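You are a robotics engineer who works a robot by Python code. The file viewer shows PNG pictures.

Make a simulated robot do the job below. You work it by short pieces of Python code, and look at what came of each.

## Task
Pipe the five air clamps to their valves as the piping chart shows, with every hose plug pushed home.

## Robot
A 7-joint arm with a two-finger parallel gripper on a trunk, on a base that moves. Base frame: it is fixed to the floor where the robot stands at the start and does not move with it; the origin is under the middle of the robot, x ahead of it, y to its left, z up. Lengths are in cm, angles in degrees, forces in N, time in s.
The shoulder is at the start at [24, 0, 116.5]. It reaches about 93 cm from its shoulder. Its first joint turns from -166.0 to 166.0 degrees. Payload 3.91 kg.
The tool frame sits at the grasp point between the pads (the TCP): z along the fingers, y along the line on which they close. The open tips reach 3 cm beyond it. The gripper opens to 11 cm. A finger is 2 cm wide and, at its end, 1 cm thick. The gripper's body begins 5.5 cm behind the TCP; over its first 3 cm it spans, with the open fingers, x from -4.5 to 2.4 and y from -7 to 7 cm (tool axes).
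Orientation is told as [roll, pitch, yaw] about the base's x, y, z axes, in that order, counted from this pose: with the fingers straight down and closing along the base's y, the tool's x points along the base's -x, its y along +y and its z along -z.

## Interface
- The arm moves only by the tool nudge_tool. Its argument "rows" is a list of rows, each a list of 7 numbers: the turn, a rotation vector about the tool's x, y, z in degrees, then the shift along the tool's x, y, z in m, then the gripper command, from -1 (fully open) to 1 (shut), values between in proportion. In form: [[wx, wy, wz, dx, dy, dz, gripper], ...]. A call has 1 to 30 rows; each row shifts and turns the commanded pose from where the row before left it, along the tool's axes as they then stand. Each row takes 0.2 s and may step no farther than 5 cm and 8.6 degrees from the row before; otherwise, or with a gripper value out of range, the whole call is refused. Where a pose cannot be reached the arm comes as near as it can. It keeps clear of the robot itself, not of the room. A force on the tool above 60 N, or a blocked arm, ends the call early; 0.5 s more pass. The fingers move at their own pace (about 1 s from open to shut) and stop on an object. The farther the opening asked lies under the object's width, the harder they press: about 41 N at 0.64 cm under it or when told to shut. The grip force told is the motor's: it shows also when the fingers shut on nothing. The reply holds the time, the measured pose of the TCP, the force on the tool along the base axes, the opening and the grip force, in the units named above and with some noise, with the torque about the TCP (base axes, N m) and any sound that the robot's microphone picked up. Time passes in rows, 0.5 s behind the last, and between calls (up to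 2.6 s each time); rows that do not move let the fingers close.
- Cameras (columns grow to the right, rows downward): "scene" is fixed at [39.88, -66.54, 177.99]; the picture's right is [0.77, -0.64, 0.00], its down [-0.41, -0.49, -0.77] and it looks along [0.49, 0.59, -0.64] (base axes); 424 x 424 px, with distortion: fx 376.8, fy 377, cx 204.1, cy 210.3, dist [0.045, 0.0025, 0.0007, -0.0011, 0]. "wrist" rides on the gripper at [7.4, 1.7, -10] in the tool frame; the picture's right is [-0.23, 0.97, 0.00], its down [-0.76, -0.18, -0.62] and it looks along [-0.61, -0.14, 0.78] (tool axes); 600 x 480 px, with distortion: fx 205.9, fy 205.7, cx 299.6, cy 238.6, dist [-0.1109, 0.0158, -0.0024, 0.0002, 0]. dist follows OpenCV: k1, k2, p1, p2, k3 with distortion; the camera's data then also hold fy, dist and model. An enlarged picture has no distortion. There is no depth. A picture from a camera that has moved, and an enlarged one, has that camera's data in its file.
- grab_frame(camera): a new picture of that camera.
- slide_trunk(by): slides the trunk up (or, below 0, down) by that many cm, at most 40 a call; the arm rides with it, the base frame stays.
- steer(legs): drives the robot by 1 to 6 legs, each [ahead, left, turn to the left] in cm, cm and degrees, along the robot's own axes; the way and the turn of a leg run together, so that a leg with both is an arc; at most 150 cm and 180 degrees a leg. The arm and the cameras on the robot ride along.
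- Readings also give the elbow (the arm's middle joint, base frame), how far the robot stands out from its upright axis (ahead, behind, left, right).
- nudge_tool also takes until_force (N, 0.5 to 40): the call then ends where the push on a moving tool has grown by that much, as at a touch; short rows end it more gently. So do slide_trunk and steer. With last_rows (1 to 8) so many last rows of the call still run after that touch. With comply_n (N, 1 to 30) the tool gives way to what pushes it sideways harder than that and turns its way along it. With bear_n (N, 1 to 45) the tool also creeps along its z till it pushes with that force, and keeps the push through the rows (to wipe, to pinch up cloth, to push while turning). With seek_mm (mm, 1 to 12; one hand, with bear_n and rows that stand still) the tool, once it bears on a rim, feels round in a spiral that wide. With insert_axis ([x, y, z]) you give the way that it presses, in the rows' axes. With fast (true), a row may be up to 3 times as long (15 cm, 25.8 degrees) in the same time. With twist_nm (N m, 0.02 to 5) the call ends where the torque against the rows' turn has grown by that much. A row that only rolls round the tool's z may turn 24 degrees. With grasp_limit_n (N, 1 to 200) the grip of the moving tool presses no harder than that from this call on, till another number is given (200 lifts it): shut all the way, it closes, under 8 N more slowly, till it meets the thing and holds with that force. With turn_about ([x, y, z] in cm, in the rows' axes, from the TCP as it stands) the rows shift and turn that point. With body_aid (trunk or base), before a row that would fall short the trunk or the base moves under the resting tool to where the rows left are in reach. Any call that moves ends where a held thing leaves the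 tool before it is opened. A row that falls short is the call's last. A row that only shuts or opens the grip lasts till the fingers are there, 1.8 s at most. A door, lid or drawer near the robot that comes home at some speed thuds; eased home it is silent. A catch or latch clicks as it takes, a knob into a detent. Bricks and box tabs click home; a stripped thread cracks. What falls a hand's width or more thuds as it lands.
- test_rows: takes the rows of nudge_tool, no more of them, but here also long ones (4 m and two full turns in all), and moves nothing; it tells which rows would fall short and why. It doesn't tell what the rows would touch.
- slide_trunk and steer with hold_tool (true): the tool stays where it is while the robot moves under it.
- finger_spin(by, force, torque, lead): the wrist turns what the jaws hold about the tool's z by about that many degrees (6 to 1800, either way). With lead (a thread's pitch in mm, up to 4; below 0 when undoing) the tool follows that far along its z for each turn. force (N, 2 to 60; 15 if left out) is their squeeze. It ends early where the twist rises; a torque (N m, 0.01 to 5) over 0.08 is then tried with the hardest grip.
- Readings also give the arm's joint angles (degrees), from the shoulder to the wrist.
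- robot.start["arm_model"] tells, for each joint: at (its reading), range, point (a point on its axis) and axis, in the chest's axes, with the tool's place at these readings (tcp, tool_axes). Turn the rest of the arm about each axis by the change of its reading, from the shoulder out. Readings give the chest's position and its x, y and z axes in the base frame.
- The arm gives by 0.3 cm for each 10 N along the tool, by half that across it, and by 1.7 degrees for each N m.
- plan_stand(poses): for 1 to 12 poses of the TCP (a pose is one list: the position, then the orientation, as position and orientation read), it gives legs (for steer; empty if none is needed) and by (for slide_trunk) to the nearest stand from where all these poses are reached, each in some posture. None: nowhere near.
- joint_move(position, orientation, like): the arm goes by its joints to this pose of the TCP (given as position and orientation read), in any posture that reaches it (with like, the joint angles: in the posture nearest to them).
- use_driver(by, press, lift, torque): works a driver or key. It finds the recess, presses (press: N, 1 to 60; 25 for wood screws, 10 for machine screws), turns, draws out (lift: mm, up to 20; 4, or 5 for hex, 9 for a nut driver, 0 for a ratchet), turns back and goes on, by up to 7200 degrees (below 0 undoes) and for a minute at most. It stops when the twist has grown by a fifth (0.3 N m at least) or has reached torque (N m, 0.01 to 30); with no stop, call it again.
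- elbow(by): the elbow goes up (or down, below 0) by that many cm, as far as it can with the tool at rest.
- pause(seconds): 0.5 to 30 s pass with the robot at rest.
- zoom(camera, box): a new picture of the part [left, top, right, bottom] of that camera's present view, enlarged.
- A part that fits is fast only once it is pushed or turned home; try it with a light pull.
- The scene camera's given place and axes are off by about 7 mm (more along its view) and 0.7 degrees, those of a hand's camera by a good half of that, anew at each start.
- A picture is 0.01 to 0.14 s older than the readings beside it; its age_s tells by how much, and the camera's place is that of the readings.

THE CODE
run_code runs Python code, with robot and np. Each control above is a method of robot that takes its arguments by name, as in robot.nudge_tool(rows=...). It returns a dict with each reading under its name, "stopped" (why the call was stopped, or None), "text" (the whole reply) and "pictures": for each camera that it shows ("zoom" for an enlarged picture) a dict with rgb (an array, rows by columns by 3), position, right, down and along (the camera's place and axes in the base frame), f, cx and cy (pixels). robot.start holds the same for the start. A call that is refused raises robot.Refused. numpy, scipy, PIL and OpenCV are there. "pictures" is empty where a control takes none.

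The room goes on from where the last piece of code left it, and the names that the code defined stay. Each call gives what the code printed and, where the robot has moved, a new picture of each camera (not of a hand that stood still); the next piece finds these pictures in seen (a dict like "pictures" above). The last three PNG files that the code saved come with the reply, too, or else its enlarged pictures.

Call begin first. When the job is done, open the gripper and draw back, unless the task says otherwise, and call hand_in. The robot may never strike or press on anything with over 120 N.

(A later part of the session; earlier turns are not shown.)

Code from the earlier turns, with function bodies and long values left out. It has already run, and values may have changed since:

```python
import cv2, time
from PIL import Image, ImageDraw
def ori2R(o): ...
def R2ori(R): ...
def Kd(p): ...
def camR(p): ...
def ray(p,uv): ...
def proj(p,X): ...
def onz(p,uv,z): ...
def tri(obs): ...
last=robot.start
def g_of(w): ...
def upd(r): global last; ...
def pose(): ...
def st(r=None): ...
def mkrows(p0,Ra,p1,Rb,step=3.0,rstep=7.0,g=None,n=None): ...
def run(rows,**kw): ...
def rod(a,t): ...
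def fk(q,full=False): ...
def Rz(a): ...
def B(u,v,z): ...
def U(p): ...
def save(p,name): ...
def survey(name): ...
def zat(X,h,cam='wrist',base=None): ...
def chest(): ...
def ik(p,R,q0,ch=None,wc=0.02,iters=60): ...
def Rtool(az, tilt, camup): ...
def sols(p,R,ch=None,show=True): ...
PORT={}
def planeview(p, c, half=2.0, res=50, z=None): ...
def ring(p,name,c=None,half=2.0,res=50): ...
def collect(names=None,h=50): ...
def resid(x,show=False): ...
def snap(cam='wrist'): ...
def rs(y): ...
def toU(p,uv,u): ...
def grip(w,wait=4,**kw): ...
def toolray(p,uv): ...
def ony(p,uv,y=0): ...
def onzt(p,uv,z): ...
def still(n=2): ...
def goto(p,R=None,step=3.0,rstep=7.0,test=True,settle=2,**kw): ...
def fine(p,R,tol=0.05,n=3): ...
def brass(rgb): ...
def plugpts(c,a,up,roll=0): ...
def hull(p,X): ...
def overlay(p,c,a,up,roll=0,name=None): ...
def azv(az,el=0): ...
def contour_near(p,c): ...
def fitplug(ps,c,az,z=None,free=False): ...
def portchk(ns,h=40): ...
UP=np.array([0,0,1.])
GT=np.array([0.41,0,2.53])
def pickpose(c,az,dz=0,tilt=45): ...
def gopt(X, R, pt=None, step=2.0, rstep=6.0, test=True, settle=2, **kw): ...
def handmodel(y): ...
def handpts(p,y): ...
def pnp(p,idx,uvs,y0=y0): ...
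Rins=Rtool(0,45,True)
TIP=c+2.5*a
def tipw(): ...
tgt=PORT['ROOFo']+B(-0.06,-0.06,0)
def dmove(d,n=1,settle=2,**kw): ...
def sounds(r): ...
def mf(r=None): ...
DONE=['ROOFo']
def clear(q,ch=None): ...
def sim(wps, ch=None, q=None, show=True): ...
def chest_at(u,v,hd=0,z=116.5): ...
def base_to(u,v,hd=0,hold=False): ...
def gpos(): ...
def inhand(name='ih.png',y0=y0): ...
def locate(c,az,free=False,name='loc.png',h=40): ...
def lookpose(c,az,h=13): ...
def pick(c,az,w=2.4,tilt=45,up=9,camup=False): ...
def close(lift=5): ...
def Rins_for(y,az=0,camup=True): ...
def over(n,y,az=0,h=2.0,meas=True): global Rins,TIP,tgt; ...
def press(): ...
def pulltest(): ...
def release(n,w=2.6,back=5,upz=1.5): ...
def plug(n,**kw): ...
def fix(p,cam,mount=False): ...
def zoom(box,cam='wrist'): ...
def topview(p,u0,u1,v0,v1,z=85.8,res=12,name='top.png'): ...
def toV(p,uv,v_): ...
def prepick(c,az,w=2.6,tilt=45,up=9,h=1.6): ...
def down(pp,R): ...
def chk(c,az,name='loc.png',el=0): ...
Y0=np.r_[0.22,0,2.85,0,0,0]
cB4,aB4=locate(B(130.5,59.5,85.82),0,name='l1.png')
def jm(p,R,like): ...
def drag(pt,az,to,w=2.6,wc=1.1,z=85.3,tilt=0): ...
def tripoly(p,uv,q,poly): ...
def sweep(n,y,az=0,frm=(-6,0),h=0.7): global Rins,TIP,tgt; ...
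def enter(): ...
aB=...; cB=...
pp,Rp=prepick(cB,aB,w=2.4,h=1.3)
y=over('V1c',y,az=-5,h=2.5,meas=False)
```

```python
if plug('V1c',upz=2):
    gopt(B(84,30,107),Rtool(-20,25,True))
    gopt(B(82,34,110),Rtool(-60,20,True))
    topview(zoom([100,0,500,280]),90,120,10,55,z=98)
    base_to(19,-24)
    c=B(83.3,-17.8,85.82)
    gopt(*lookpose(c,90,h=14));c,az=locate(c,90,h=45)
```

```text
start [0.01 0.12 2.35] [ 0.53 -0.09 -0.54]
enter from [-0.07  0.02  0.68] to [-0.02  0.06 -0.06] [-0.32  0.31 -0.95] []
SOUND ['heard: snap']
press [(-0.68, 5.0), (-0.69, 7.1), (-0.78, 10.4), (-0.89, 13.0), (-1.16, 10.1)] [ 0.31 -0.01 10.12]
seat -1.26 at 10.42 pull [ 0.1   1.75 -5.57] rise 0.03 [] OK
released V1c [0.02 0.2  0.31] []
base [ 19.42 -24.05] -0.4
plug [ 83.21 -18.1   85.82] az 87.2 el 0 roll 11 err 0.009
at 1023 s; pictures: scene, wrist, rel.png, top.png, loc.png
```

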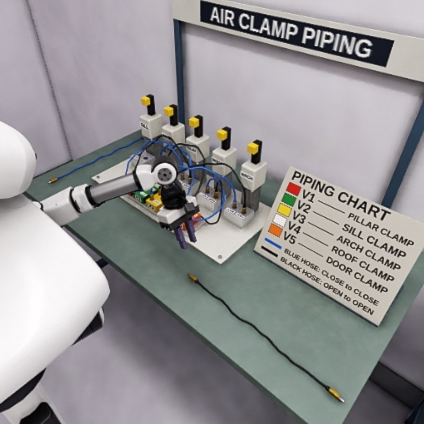

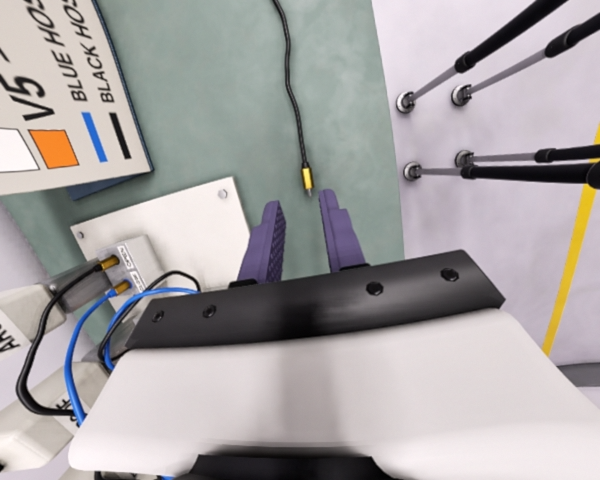

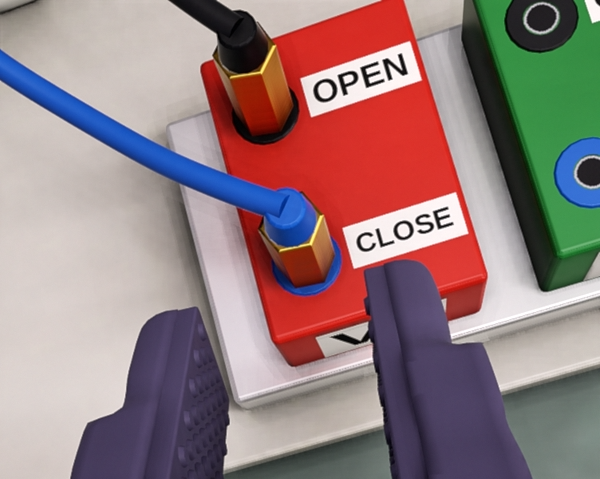

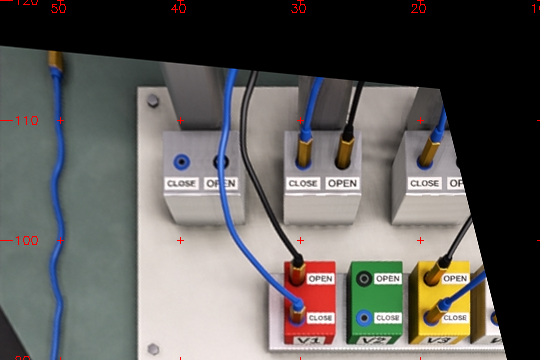

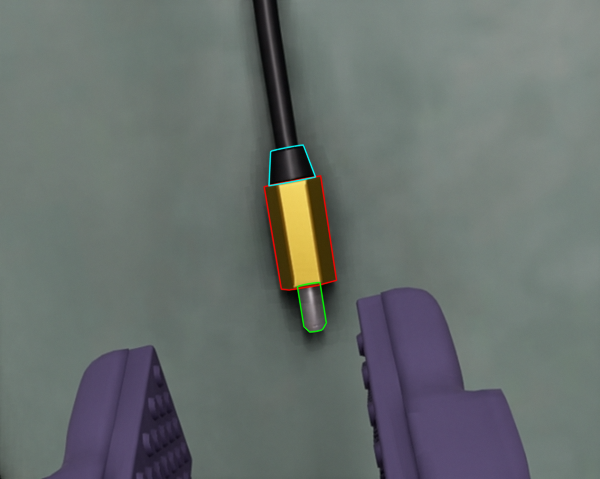

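```python
pp,Rp=pick(c,az);close(6)
gopt(B(83,-14,97),Rtool(90,20,False))
gopt(B(83,-12,98),Rtool(-90,45,True))
y=inhand(y0=Y0)
for v_ in(-2,20,44):
    base_to(19,v_);print(U(gpos()),last['wrist_force'],last['width'])
```

```text
down [-0.02  0.04  0.22] touch [-0.36 -0.02  0.08]
w 1.33 [-0.07  0.23  0.05] []
w 1.33 [-0.38 -0.73  0.08] []
inhand [ 0.38 -0.    3.01  0.13 -0.24  0.49] tip [-1.39 -0.01  4.79] cost 0.23
base [19.2  -2.35] -0.8
[82.6  10.26 97.98] [-0.1, 0.8, -0.4] 1.33
base [18.7  20.08] -0.4
[82.24 32.69 98.02] [0.0, 0.2, -0.1] 1.33
base [19.18 44.08] -0.6
[82.7  56.39 98.05] [0.4, 0.7, -0.8] 1.33
at 1049 s; pictures: scene, wrist, ih.png
```

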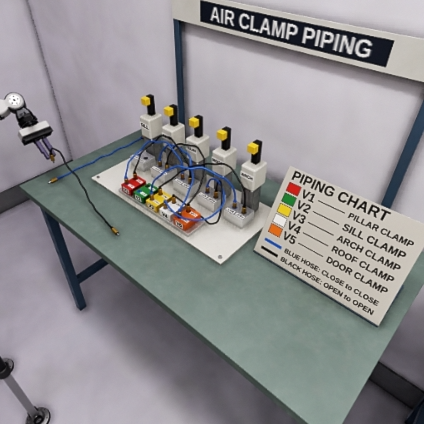

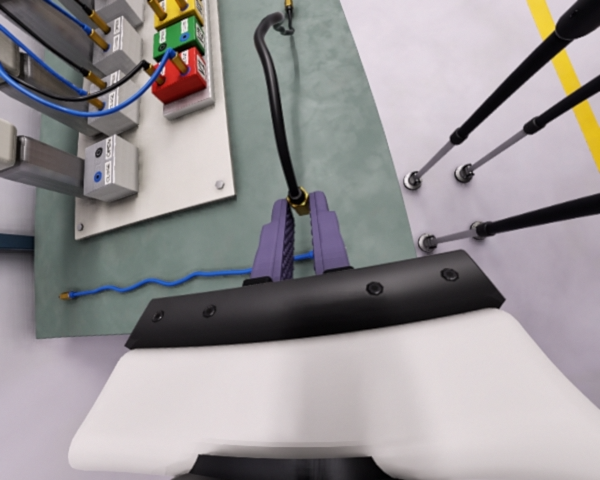

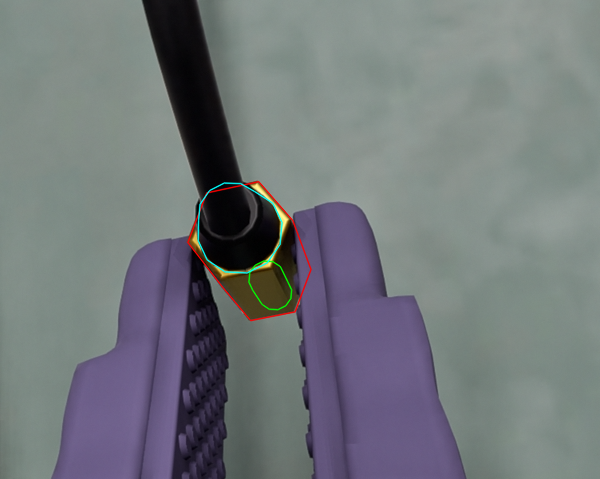

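```python
gopt(B(87,61,100),Rtool(-80,45,True))
gopt(B(100,54,102),Rtool(-55,45,True))
y=inhand(y0=y)
gopt(B(110,44,100),Rtool(-35,45,True));print(U(mf()),clear(last['joint angles']))
y=over('SILLo',y,az=-30,h=2.5,meas=False)
save(zat(B(104,32,92),55,'scene'),'s.png')
```

```text
inhand [ 0.38  0.    2.99  0.62 -0.05  0.73] tip [-1.36 -0.    4.78] cost 0.25
[ 0.87  0.26 -0.88] (6.5, 'cam', 'top0')
over SILLo [-0.11  0.12  2.31] [ 0.86 -0.2  -0.77] [-47.9, 94.3, 101.1, 90.4, 100.5, 35.8, -20.8] (3.0, 'cam', 'top0')
at 1058 s; pictures: scene, wrist, ih.png, s.png
```

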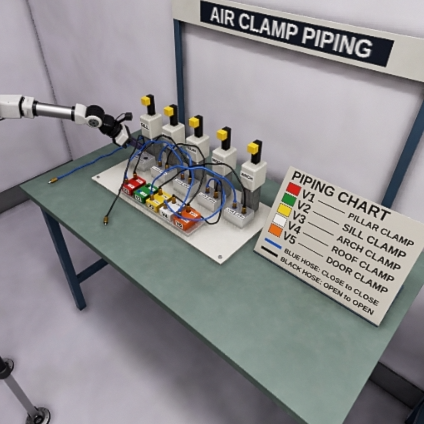

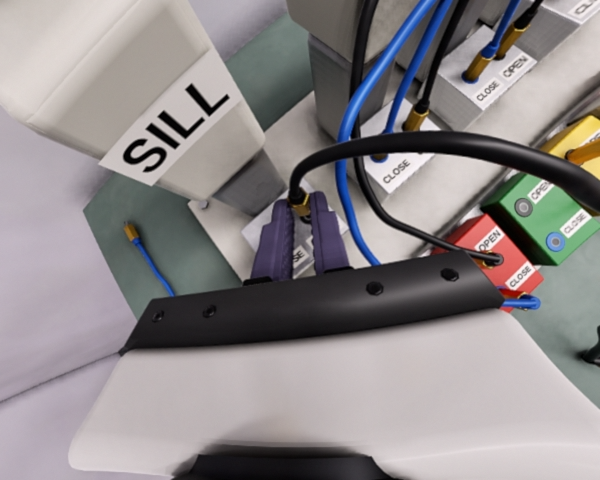

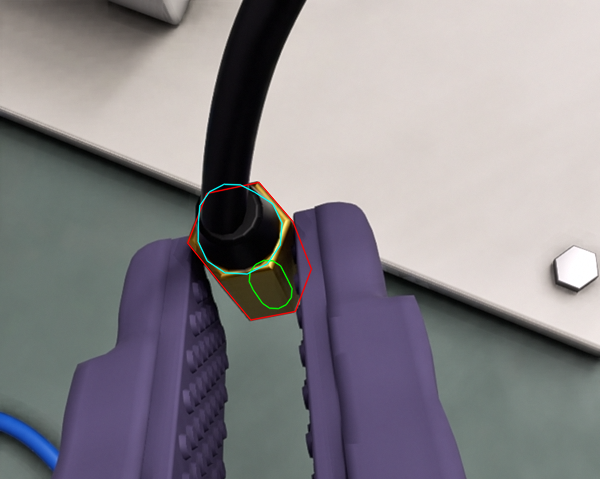

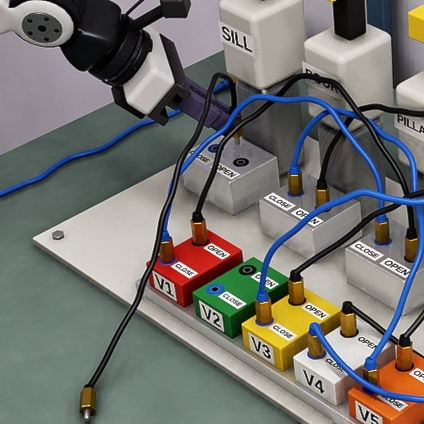

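```python
if plug('SILLo',w=2.4,upz=1.5,back=6):
    gopt(B(100,50,108),Rtool(-20,35,True))
    gopt(B(88,52,114),Rtool(0,20,True))
    base_to(29,52)
    gopt(B(124,59,102),Rtool(0,35,True));print(clear(last['joint angles']))
    cB4,aB4=locate(cB4,0,name='l1.png')
    gopt(B(98,60,116),Rtool(0,20,True))
```

```text
start [-0.11  0.12  2.31] [ 0.86 -0.2  -0.77]
enter from [ 0.03 -0.07  0.6 ] to [-0.04  0.08 -0.6 ] [ 1.35 -1.41 -0.63] []
SOUND ['heard: snap']
press [(-0.62, 3.1), (-0.56, 4.9), (-0.71, 7.9), (-0.81, 10.1), (-0.72, 12.6), (-1.07, 10.0)] [-0.67 -0.28  9.95]
seat -1.16 at 10.85 pull [-0.77  0.51 -5.16] rise -0.1 [] OK
released SILLo [-0.18  0.48  0.16] []
base [29.18 51.8 ] -0.7
(9.2, 'body', 'cl0')
plug [130.33  59.45  85.82] az 0.1 el 0 roll -8 err 0.01
at 1091 s; pictures: scene, wrist, rel.png, l1.png
```

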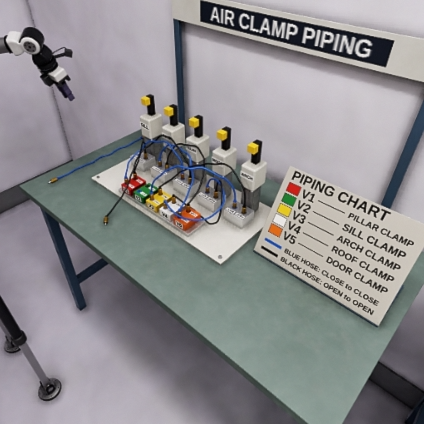

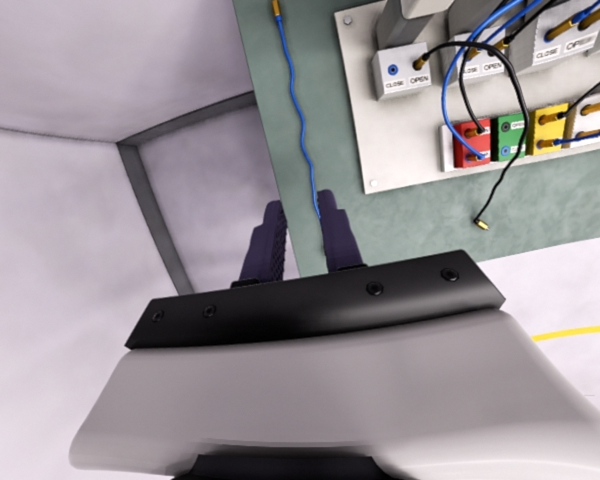

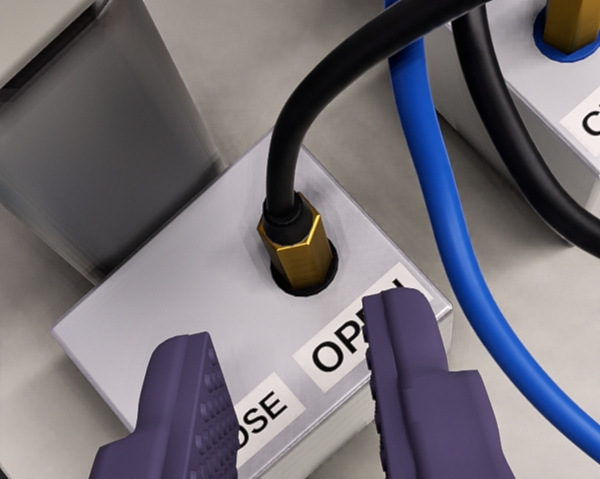

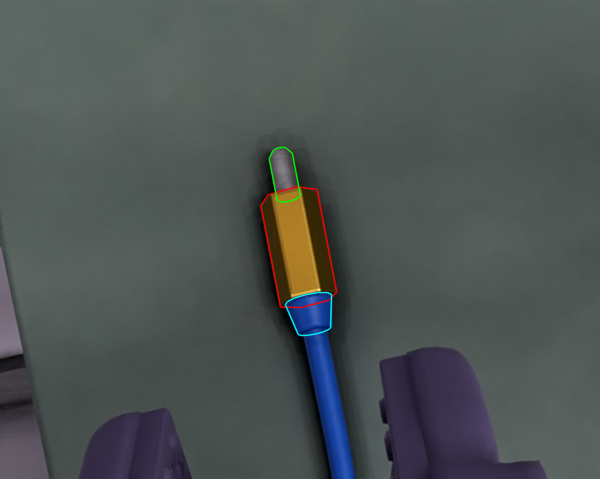

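```python
jm(B(98,62,116),Rtool(0,20,False),[-60,100,78,110,-87,-86,-39])
gopt(B(122,59,104),Rtool(0,35,False))
pp,Rp=prepick(cB4,aB4,w=2.6,up=7);p=chk(cB4,aB4)
down(pp,Rp);close(6)
W=[(B(124,58,101),Rtool(0,20,False)),(B(111,56,106),Rtool(150,0,True)),(B(106,52,105),Rtool(75,25,True)),(B(105,47,102),Rtool(0,45,True)),(PORT['SILLc']+[0,0,5],Rtool(-10,45,True))]
res=sim(W)
```

```text
jm [-77. 102.  67. 118. -98. -89. -45.] 0.0
t 1096.8 p [88.46, 75.07, 115.95] o [0.1, -19.8, 8.1] F [0.5, -1.0, -0.3] M [-0.02, 0.0, -0.05] w 2.45 ff 0.2 q [-76.0, 100.2, 65.9, 117.4, -96.4, -92.1, -45.0] stop None
pre [0.19 0.18 0.03] [-44.5, 76.6, 91.4, 71.8, -49.6, -46.9, -40.9] (4.0, 'cam', 'table')
down [-0.01 -0.04 -0.13] no touch [0.7  0.07 2.3 ]
w 1.35 [ 0.06 -1.21  2.75] []
w 1.35 [-0.29  0.22  0.23] []
  sim [124.  58. 101.] [-40.  91.  82.  67. -79. -81. -28.] margin 33 err 0.0 (8.2, 'body', 'cl0') elb [ 83.  72. 118.]
  sim [111.  56. 106.] [ -46.  101.   84.   81. -100.  -97.   -7.] margin 18 err 0.0 (6.4, 'body', 'top0') elb [ 81.  74. 124.]
  sim [106.  52. 105.] [ -41.  110.   94.  100.  -91. -100.   48.] margin 14 err 0.0 (2.7, 'body', 'top0') elb [ 81.  71. 129.]
  sim [105.  47. 102.] [-59.  97.  90. 133. -50. -75.  98.] margin 14 err 0.0 (5.5, 'body', 'top0') elb [ 75.  80. 121.]
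  sim [113.  42.  96.] [-50.  88.  96. 115. -45. -63. 112.] margin 20 err 0.0 (2.6, 'cam', 'top0') elb [ 79.  77. 115.]
at 1111 s; pictures: scene, wrist, loc.png
```

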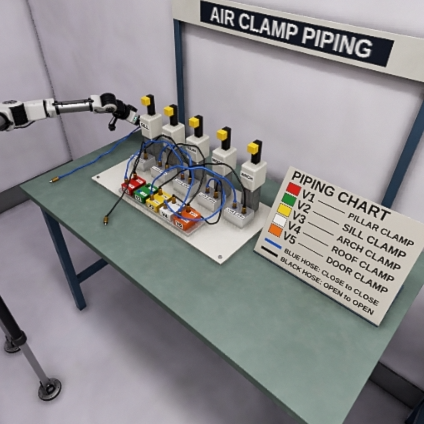

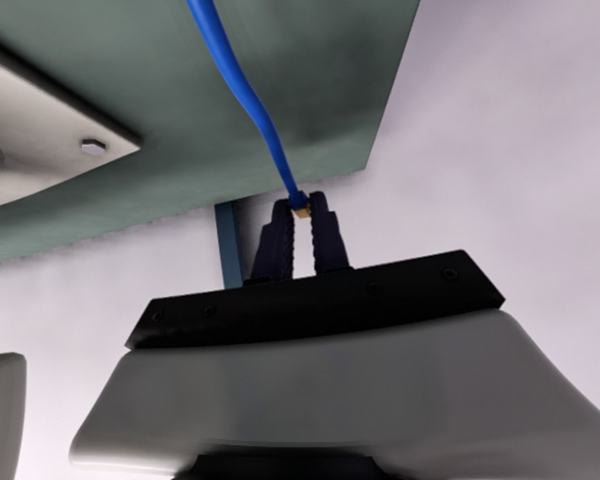

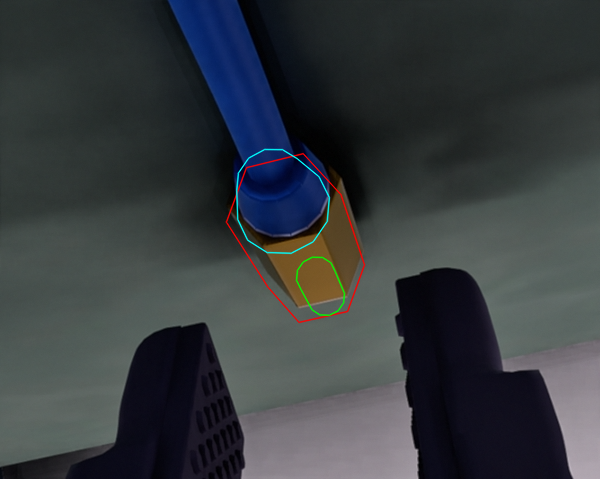

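```python
gopt(B(124,58,101),Rtool(0,20,False))
gopt(B(110,57,106),Rtool(150,0,True))
gopt(B(104,54,105),Rtool(75,25,True))
gopt(B(105,48,102),Rtool(0,45,True))
y=inhand(y0=Y0)
gopt(B(111,44,99),Rtool(-15,45,True));print(U(mf()),clear(last['joint angles']))
y=over('SILLc',y,az=-15,h=2.5,meas=False)
```

```text
inhand [ 0.21 -0.01  2.83  0.38  0.36 -0.93] tip [-1.55  0.01  4.61] cost 0.17
[ 0.28 -0.01 -0.43] (4.9, 'cam', 'top0')
over SILLc [ 0.05 -0.15  2.25] [ 0.14 -0.3  -0.41] [-49.7, 98.4, 102.5, 115.0, -49.1, -52.0, 109.8] (2.6, 'cam', 'top0')
at 1124 s; pictures: scene, wrist, ih.png
```

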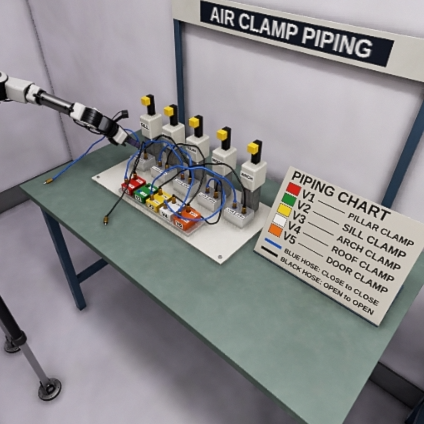

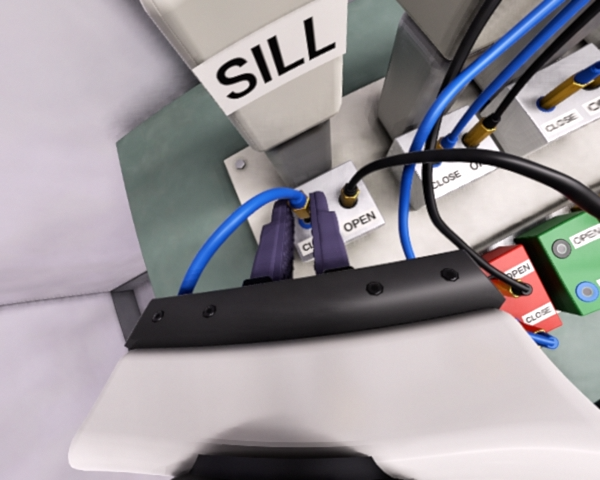

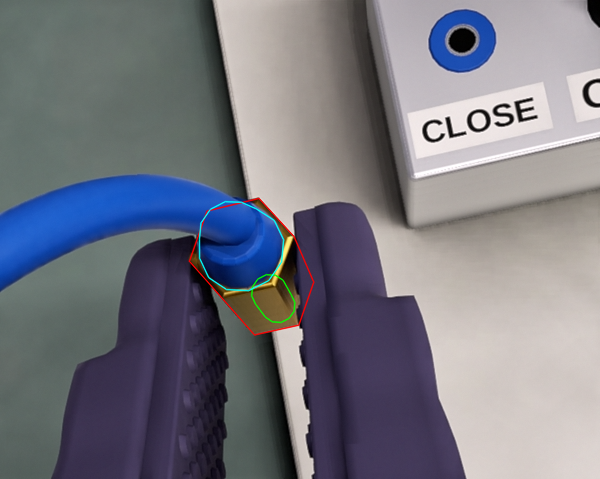

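```python
if plug('SILLc',w=2.4,upz=3,back=5):
    gopt(B(100,48,111),Rtool(-5,35,True))
    gopt(B(92,50,115),Rtool(0,20,True))
    base_to(19,36)
    jm(B(82,38,117),Rtool(0,10,True),[-62,105,68,118,75,92,-60])
    gopt(B(82,40,110),Rtool(10,20,True))
    topview(zoom([80,0,520,280]),70,116,10,68)
```

```text
start [ 0.05 -0.15  2.25] [ 0.14 -0.3  -0.41]
enter from [0.03 0.01 0.85] to [-0.07  0.06 -0.29] [ 2.13 -2.03 -0.29] []
SOUND ['heard: snap']
press [(-0.77, 6.0), (-0.8, 9.1), (-0.72, 11.2), (-0.77, 12.8), (-1.2, 9.5)] [ 0.31 -0.41  9.46]
seat -1.33 at 12.16 pull [-0.47  0.45 -5.25] rise -0.04 [] OK
released SILLc [-0.23 -0.25  0.43] []
base [19.15 36.25] -0.9
jm [-71. 108.  65. 122.  70.  95. -58.] 0.0
t 1156.2 p [75.93, 48.94, 116.91] o [0.1, 9.8, -171.8] F [-0.2, -0.2, -0.1] M [-0.02, 0.02, 0.0] w 2.41 ff 0.0 q [-71.2, 108.5, 65.3, 122.3, 69.2, 94.3, -57.6] stop None
at 1157 s; pictures: scene, wrist, rel.png, top.png
```

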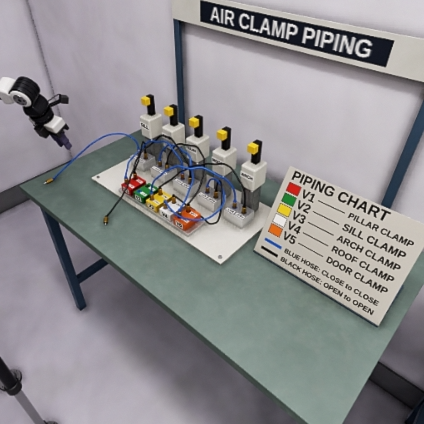

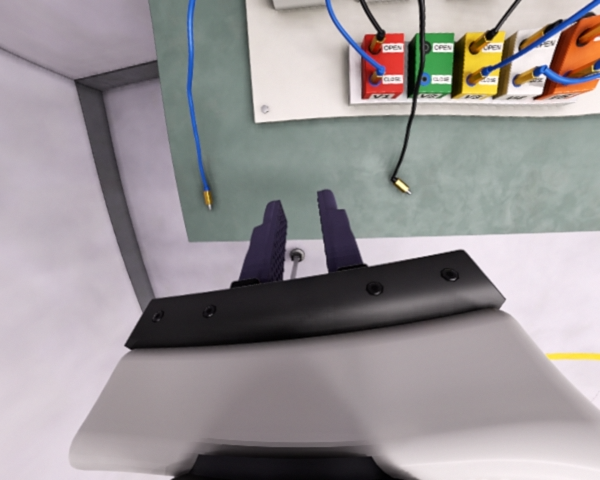

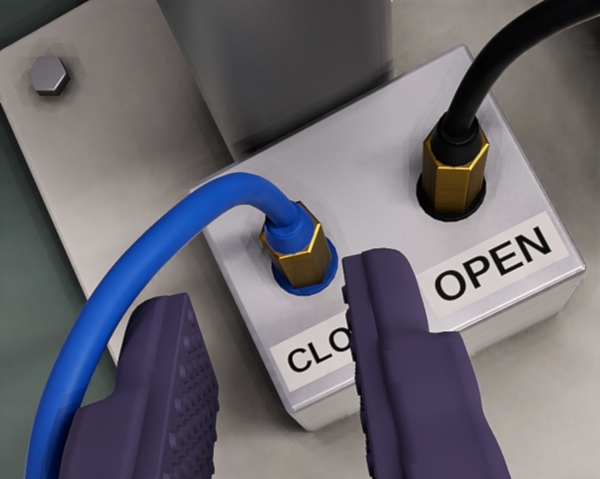

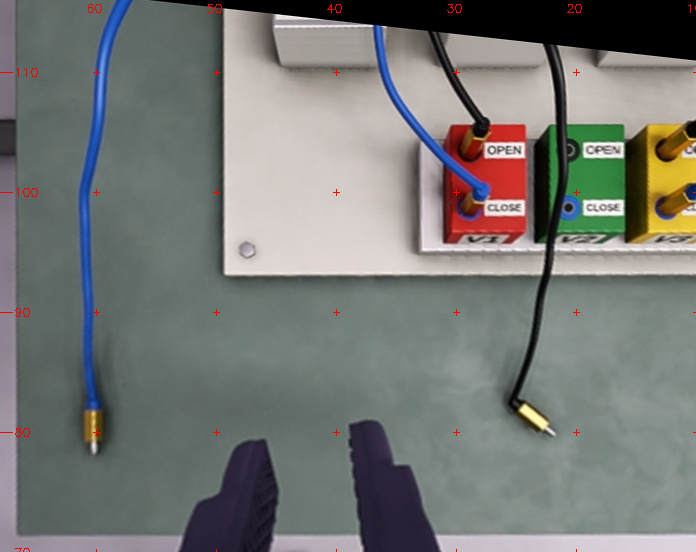

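```python
base_to(19,28)
c=B(81.2,23.6,85.82)
gopt(*lookpose(c,-140,h=14));c,az=locate(c,-128,h=45,name='l0.png')
pp,Rp=pickpose(c,az+8);sim([(pp+Rp@GT+[0,0,9],Rp),(pp+Rp@GT,Rp)])
pp,Rp=prepick(c,az+8,w=2.7,h=1.3);p=chk(c,az)
```

```text
base [19.13 27.8 ] -0.8
plug [81.24 23.77 85.82] az -128.6 el 0 roll 9 err 0.008
  sim [81. 24. 95.] [-68.  82.  92. 108.  53.  83. -98.] margin 14 err 0.0 (6.4, 'cam', 'plugV1c') elb [ 60.  59. 112.]
  sim [81. 24. 86.] [-67.  77. 101. 104.  60.  78. -91.] margin 34 err 0.0 (2.1, 'cam', 'table') elb [ 60.  58. 108.]
pre [ 0.19  0.07 -0.18] [-68.6, 72.5, 96.1, 105.3, 63.6, 83.4, -94.8] (3.4, 'cam', 'table')
at 1168 s; pictures: scene, wrist, l0.png, loc.png
```

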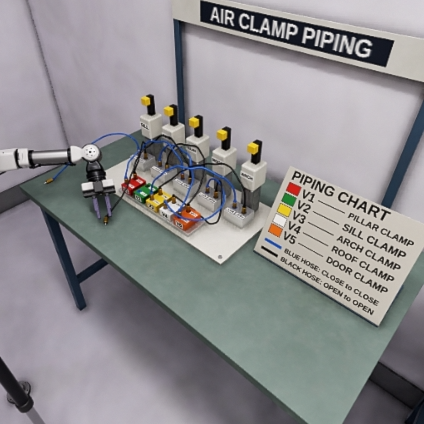

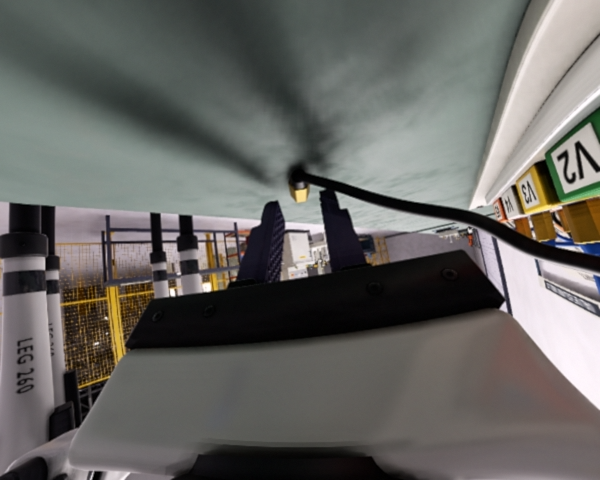

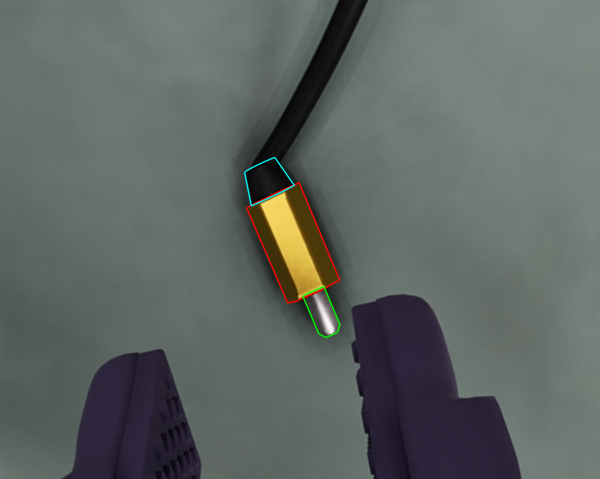

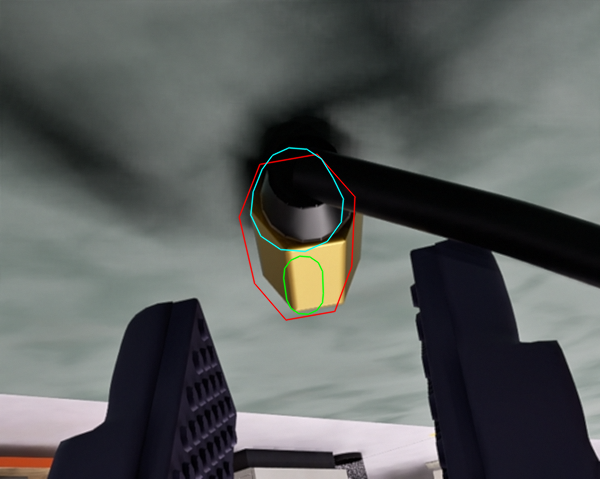

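```python
down(pp,Rp);close(6)
gopt(B(83,23,99),Rtool(az+8,15,False))
gopt(B(86,22,101),Rtool(15,45,True))
y=inhand(y0=Y0)
gopt(B(95,23,100),Rtool(0,45,True))
y=over('V2o',y,az=0,h=2.2,meas=False)
save(zat(B(104,25,94),55,'scene'),'s.png')
```

```text
down [-0.18  0.09  0.01] touch [ 0.09 -0.02  0.13]
w 1.34 [-0.34 -0.66  0.46] []
w 1.34 [ 0.37 -0.36  0.21] []
inhand [ 0.15 -0.01  2.91  0.37  0.56 -0.75] tip [-1.61  0.02  4.69] cost 0.17
over V2o [ 0.05 -0.12  2.08] [ 0.33  0.02 -0.6 ] [-51.9, 100.8, 104.2, 120.4, 135.0, 62.2, -86.9] (5.9, 'body', 'plugV3c')
at 1182 s; pictures: scene, wrist, ih.png, s.png
```

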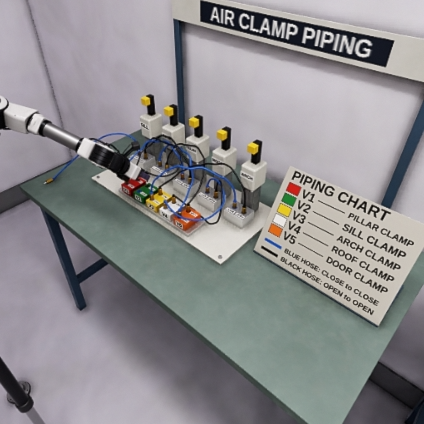

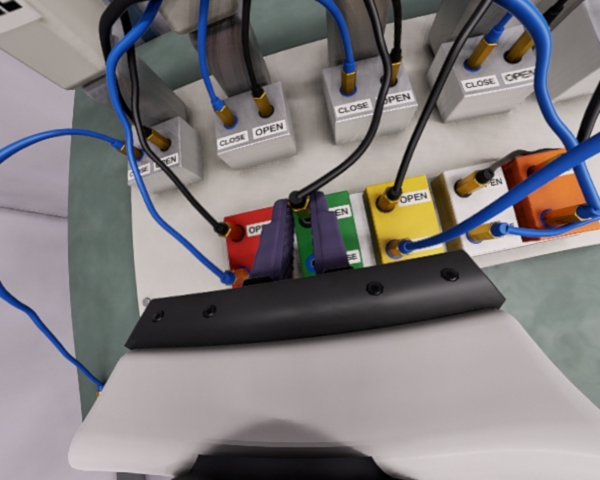

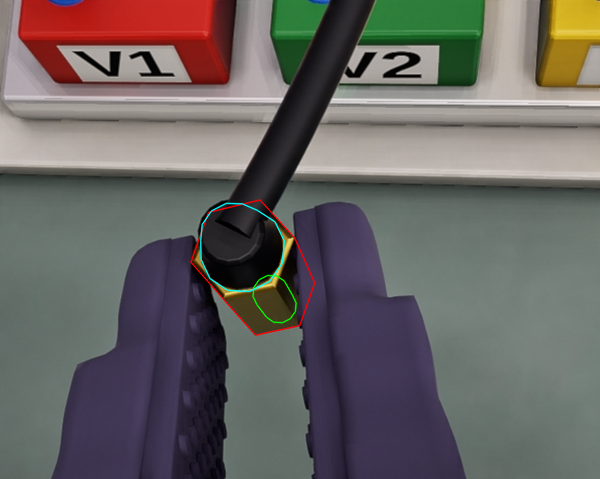

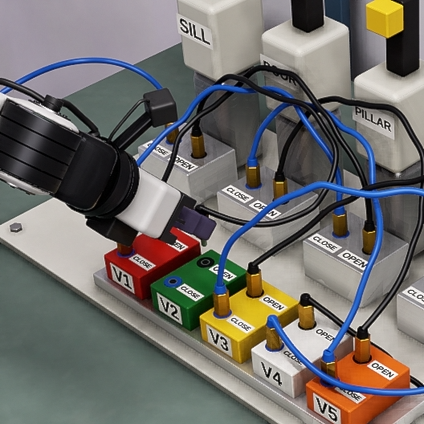

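```python
if plug('V2o',upz=2):
    gopt(B(85,24,108),Rtool(0,25,True))
    base_to(18,54)
    c=B(80.5,60.3,85.82)
    gopt(*lookpose(c,175,h=15));c,az=locate(c,180,h=45,name='l0.png')
    pp,Rp=pickpose(c,az-7);sim([(pp+Rp@GT+[0,0,9],Rp),(pp+Rp@GT,Rp),(B(83,55,99),Rtool(az-7,15,False)),(B(86,45,100),Rtool(0,45,True))])
```

```text
start [ 0.05 -0.12  2.08] [ 0.33  0.02 -0.6 ]
enter from [-0.05  0.04  0.65] to [ 0.01 -0.05 -0.5 ] [ 0.1   0.22 -2.46] []
SOUND ['heard: snap']
press [(-0.51, 1.7), (-0.69, 5.6), (-0.8, 9.7), (-0.83, 11.4), (-0.86, 12.5), (-1.1, 9.8)] [-0.24  0.    9.76]
seat -1.28 at 11.21 pull [-1.05  0.77 -5.63] rise 0.06 [] OK
released V2o [-0.07 -0.33  0.12] []
base [18.01 53.75] -0.9
plug [80.55 60.27 85.82] az 180.5 el 0 roll 9 err 0.006
  sim [81. 60. 95.] [-47. 104. 113.  91.  52. 107. -31.] margin 8 err 0.0 (11.1, 'cam', 'table') elb [ 69.  77. 124.]
  sim [81. 60. 86.] [-44.  97. 119.  87.  58. 100. -29.] margin 11 err 0.0 (2.1, 'cam', 'table') elb [ 70.  76. 119.]
  sim [83. 55. 99.] [-57. 106.  94. 110.  66.  91. -45.] margin 18 err 0.0 (7.4, 'cam', 'table') elb [ 64.  80. 126.]
  sim [ 86.  45. 100.] [-55.  98.  94. 144. 134.  83. -96.] margin 3 err 0.0 (17.1, 'body', 'table') elb [ 65.  81. 122.]
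at 1211 s; pictures: scene, wrist, rel.png, l0.png
```

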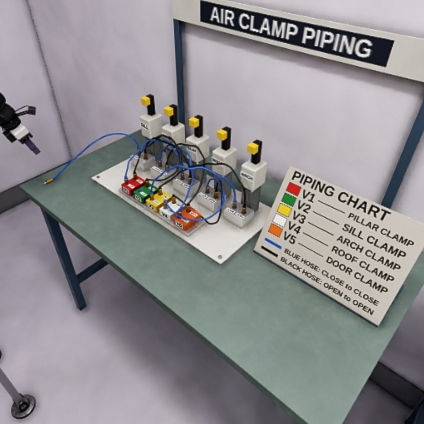

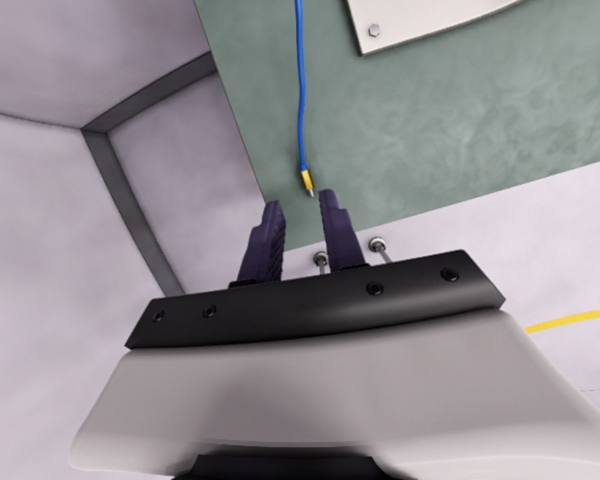

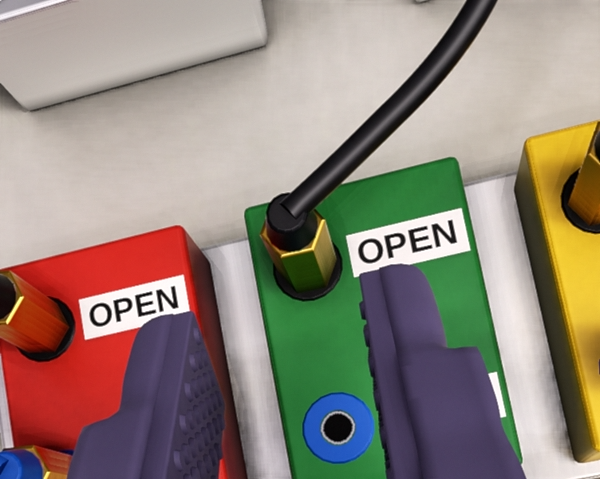

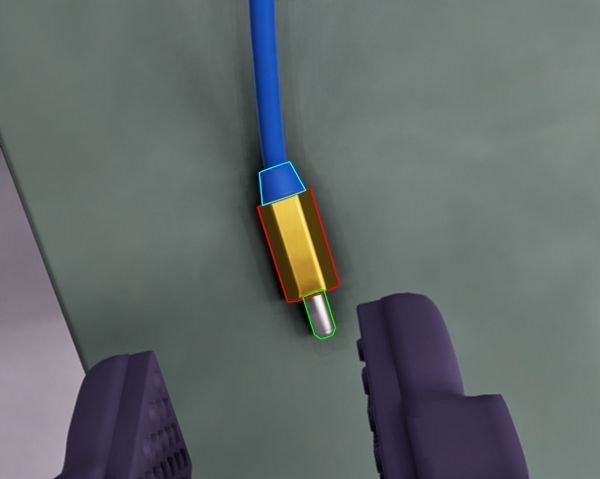

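```python
pp,Rp=prepick(c,az-7,w=2.7,h=1.3,up=7);p=chk(c,az)
down(pp,Rp);close(6)
gopt(B(84,56,99),Rtool(az-7,15,False))
gopt(B(90,44,101),Rtool(5,45,True))
y=inhand(y0=Y0)
base_to(18,36);print(U(gpos()),last['wrist_force'])
gopt(B(92,23,99),Rtool(0,45,True))
y=over('V2c',y,az=0,h=2.2,meas=False)
```

```text
pre [ 0.32 -0.12 -0.41] [-45.4, 97.0, 117.2, 88.2, 57.6, 102.1, -30.2] (3.3, 'cam', 'table')
down [-0.12 -0.08 -0.08] touch [-0.3  -0.24  0.26]
w 1.31 [0.09 0.52 0.24] []
w 1.31 [-0.08  0.45 -0.11] []
inhand [ 0.27 -0.01  2.79 -0.05 -0.18 -0.5 ] tip [-1.5  -0.02  4.55] cost 0.12
base [18.38 36.79] -0.8
[ 89.83  26.27 101.01] [-0.3, 0.5, -0.4]
over V2c [-0.06 -0.11  2.18] [ 0.17 -0.17 -0.92] [-40.4, 102.3, 105.4, 122.9, 135.5, 70.1, -98.5] (8.9, 'body', 'plugV1c')
at 1232 s; pictures: scene, wrist, loc.png, ih.png
```

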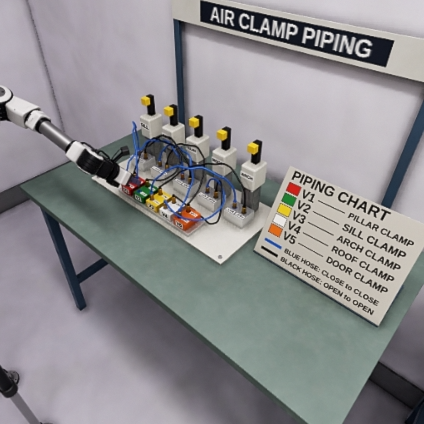

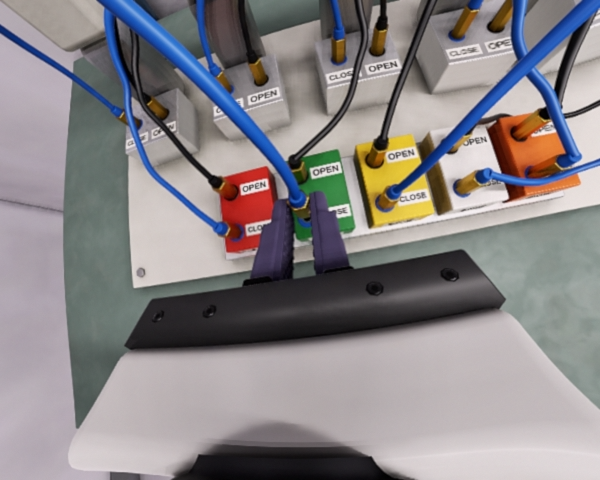

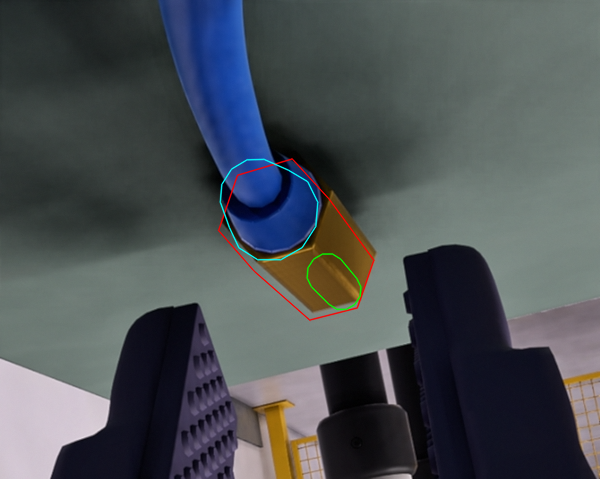

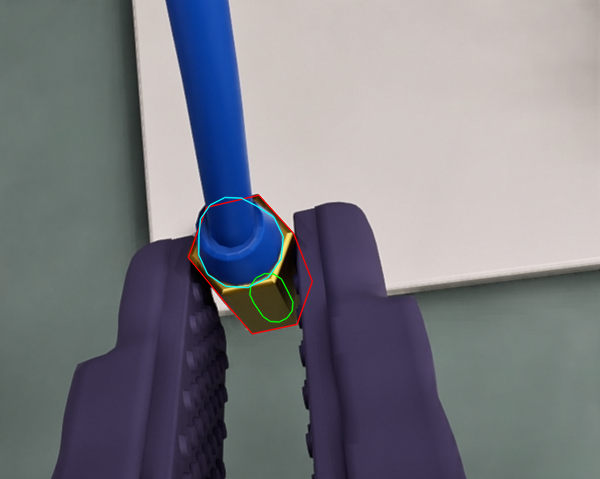

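```python
if plug('V2c',upz=1.5,back=6):
    gopt(B(83,22,104),Rtool(0,30,True))
    print(len(DONE),sorted(set(PORT)-set(DONE)))
    sb=snap('scene');ims=[]
    for grp in(['V1c','V1o','V2c','V2o','V3c','V3o'],['V3c','V3o','V4c','V4o','V5c','V5o'],['SILLc','SILLo','DOORc','DOORo','PILLARc','PILLARo'],['PILLARo','ROOFc','ROOFo','ARCHc','ARCHo']):
        ims.append(zat(np.mean([PORT[k] for k in grp],0)+[0,0,1],36,'scene',sb)['rgb'])
    Image.fromarray(np.vstack([np.hstack(ims[2:]),np.hstack(ims[:2])])).resize((1272,1272),Image.LANCZOS).save('fin.png')
```

```text
start [-0.06 -0.11  2.18] [ 0.17 -0.17 -0.92]
enter from [ 0.01 -0.09  0.46] to [-0.02  0.01 -0.39] [1.89 2.   0.09] []
SOUND ['heard: snap']
press [(-0.71, 5.9), (-0.67, 8.9), (-0.91, 12.7), (-1.26, 10.0)] [ 1.08  0.96 10.02]
seat -1.31 at 11.56 pull [ 0.32  0.3  -4.39] rise -0.02 [] OK
released V2c [-0.45  0.07  0.1 ] []
20 []
at 1254 s; pictures: scene, wrist, rel.png, fin.png
```

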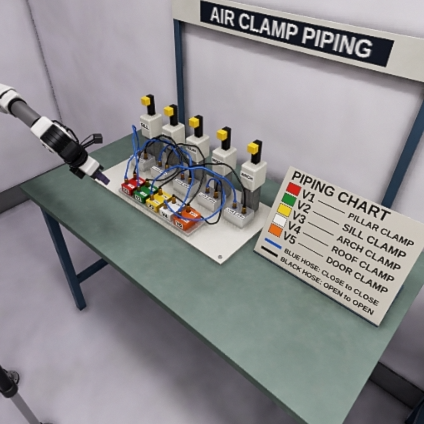

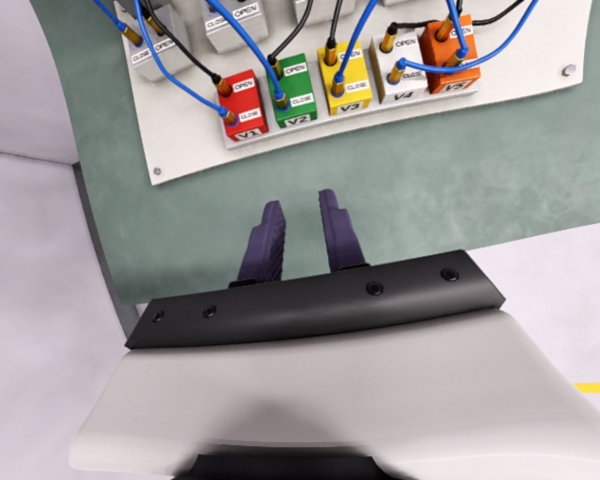

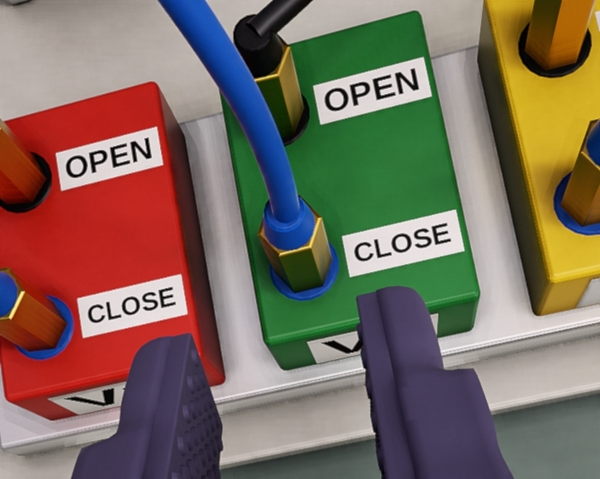

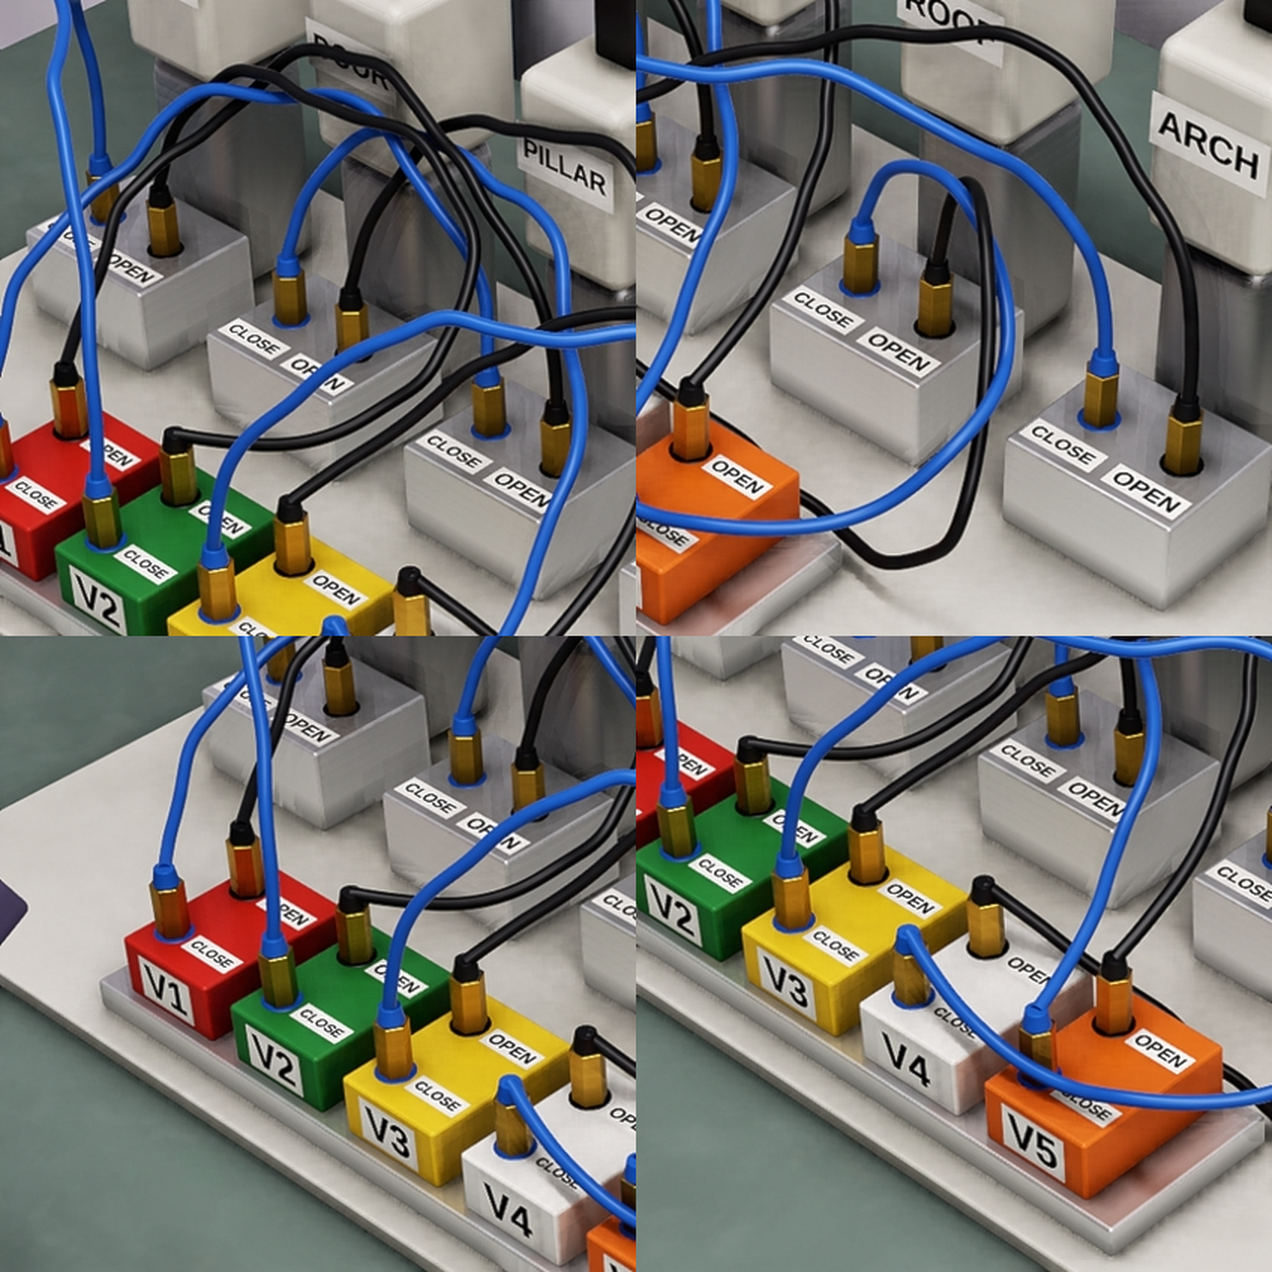

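```python
gopt(B(82,24,112),Rtool(0,45,True)) if robot.test_rows(rows=mkrows(*pose(),B(82,24,112)-Rtool(0,45,True)@GT,Rtool(0,45,True)))['text'].startswith('every') else gopt(B(83,22,112),Rtool(0,30,True))
grip(11,5);r=upd(robot.pause(seconds=8));st()
wb=snap();sb=snap('scene');tiles={}
for cam,base,h in(('wrist',wb,16),('scene',sb,10)):
    row=[]
    for k in PORT:
        cc=PORT[k]+[0,0,1.25]
        q=zat(cc,h if cam=='scene' else 40,cam,base);im=np.ascontiguousarray(q['rgb']).copy()
        cv2.polylines(im,[np.round(hull(q,plugpts(cc,-UP,np.array([1.,0,0]))[0])*16).astype(np.int32)],True,(255,0,0),1,cv2.LINE_AA,4)
        uv=proj(q,cc);sc=q['f']/((cc-q['position'])@q['along'])*2.8
        M=np.array([[60/sc,0,60-uv[0]*60/sc],[0,60/sc,60-uv[1]*60/sc]]);t_=cv2.warpAffine(im,M,(120,120),flags=cv2.INTER_AREA);cv2.putText(t_,k,(2,12),0,.4,(255,255,0),1);row.append(t_)
    tiles[cam]=row
save(np.vstack([np.hstack(tiles[c_][i:i+10]) for c_ in tiles for i in(0,10)]),'fin.png')
```

```text
t 1265.2 p [75.77, 34.82, 113.53] o [-0.1, 45.1, -171.8] F [0.9, 0.8, 0.0] M [0.01, -0.02, -0.01] w 10.98 ff 0.1 q [-51.8, 108.8, 71.3, 144.7, 108.9, 90.8, -97.7] stop None
    ['mean force: [0.0, 0.02, -0.07]']
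at 1265 s; pictures: scene, wrist, fin.png
```

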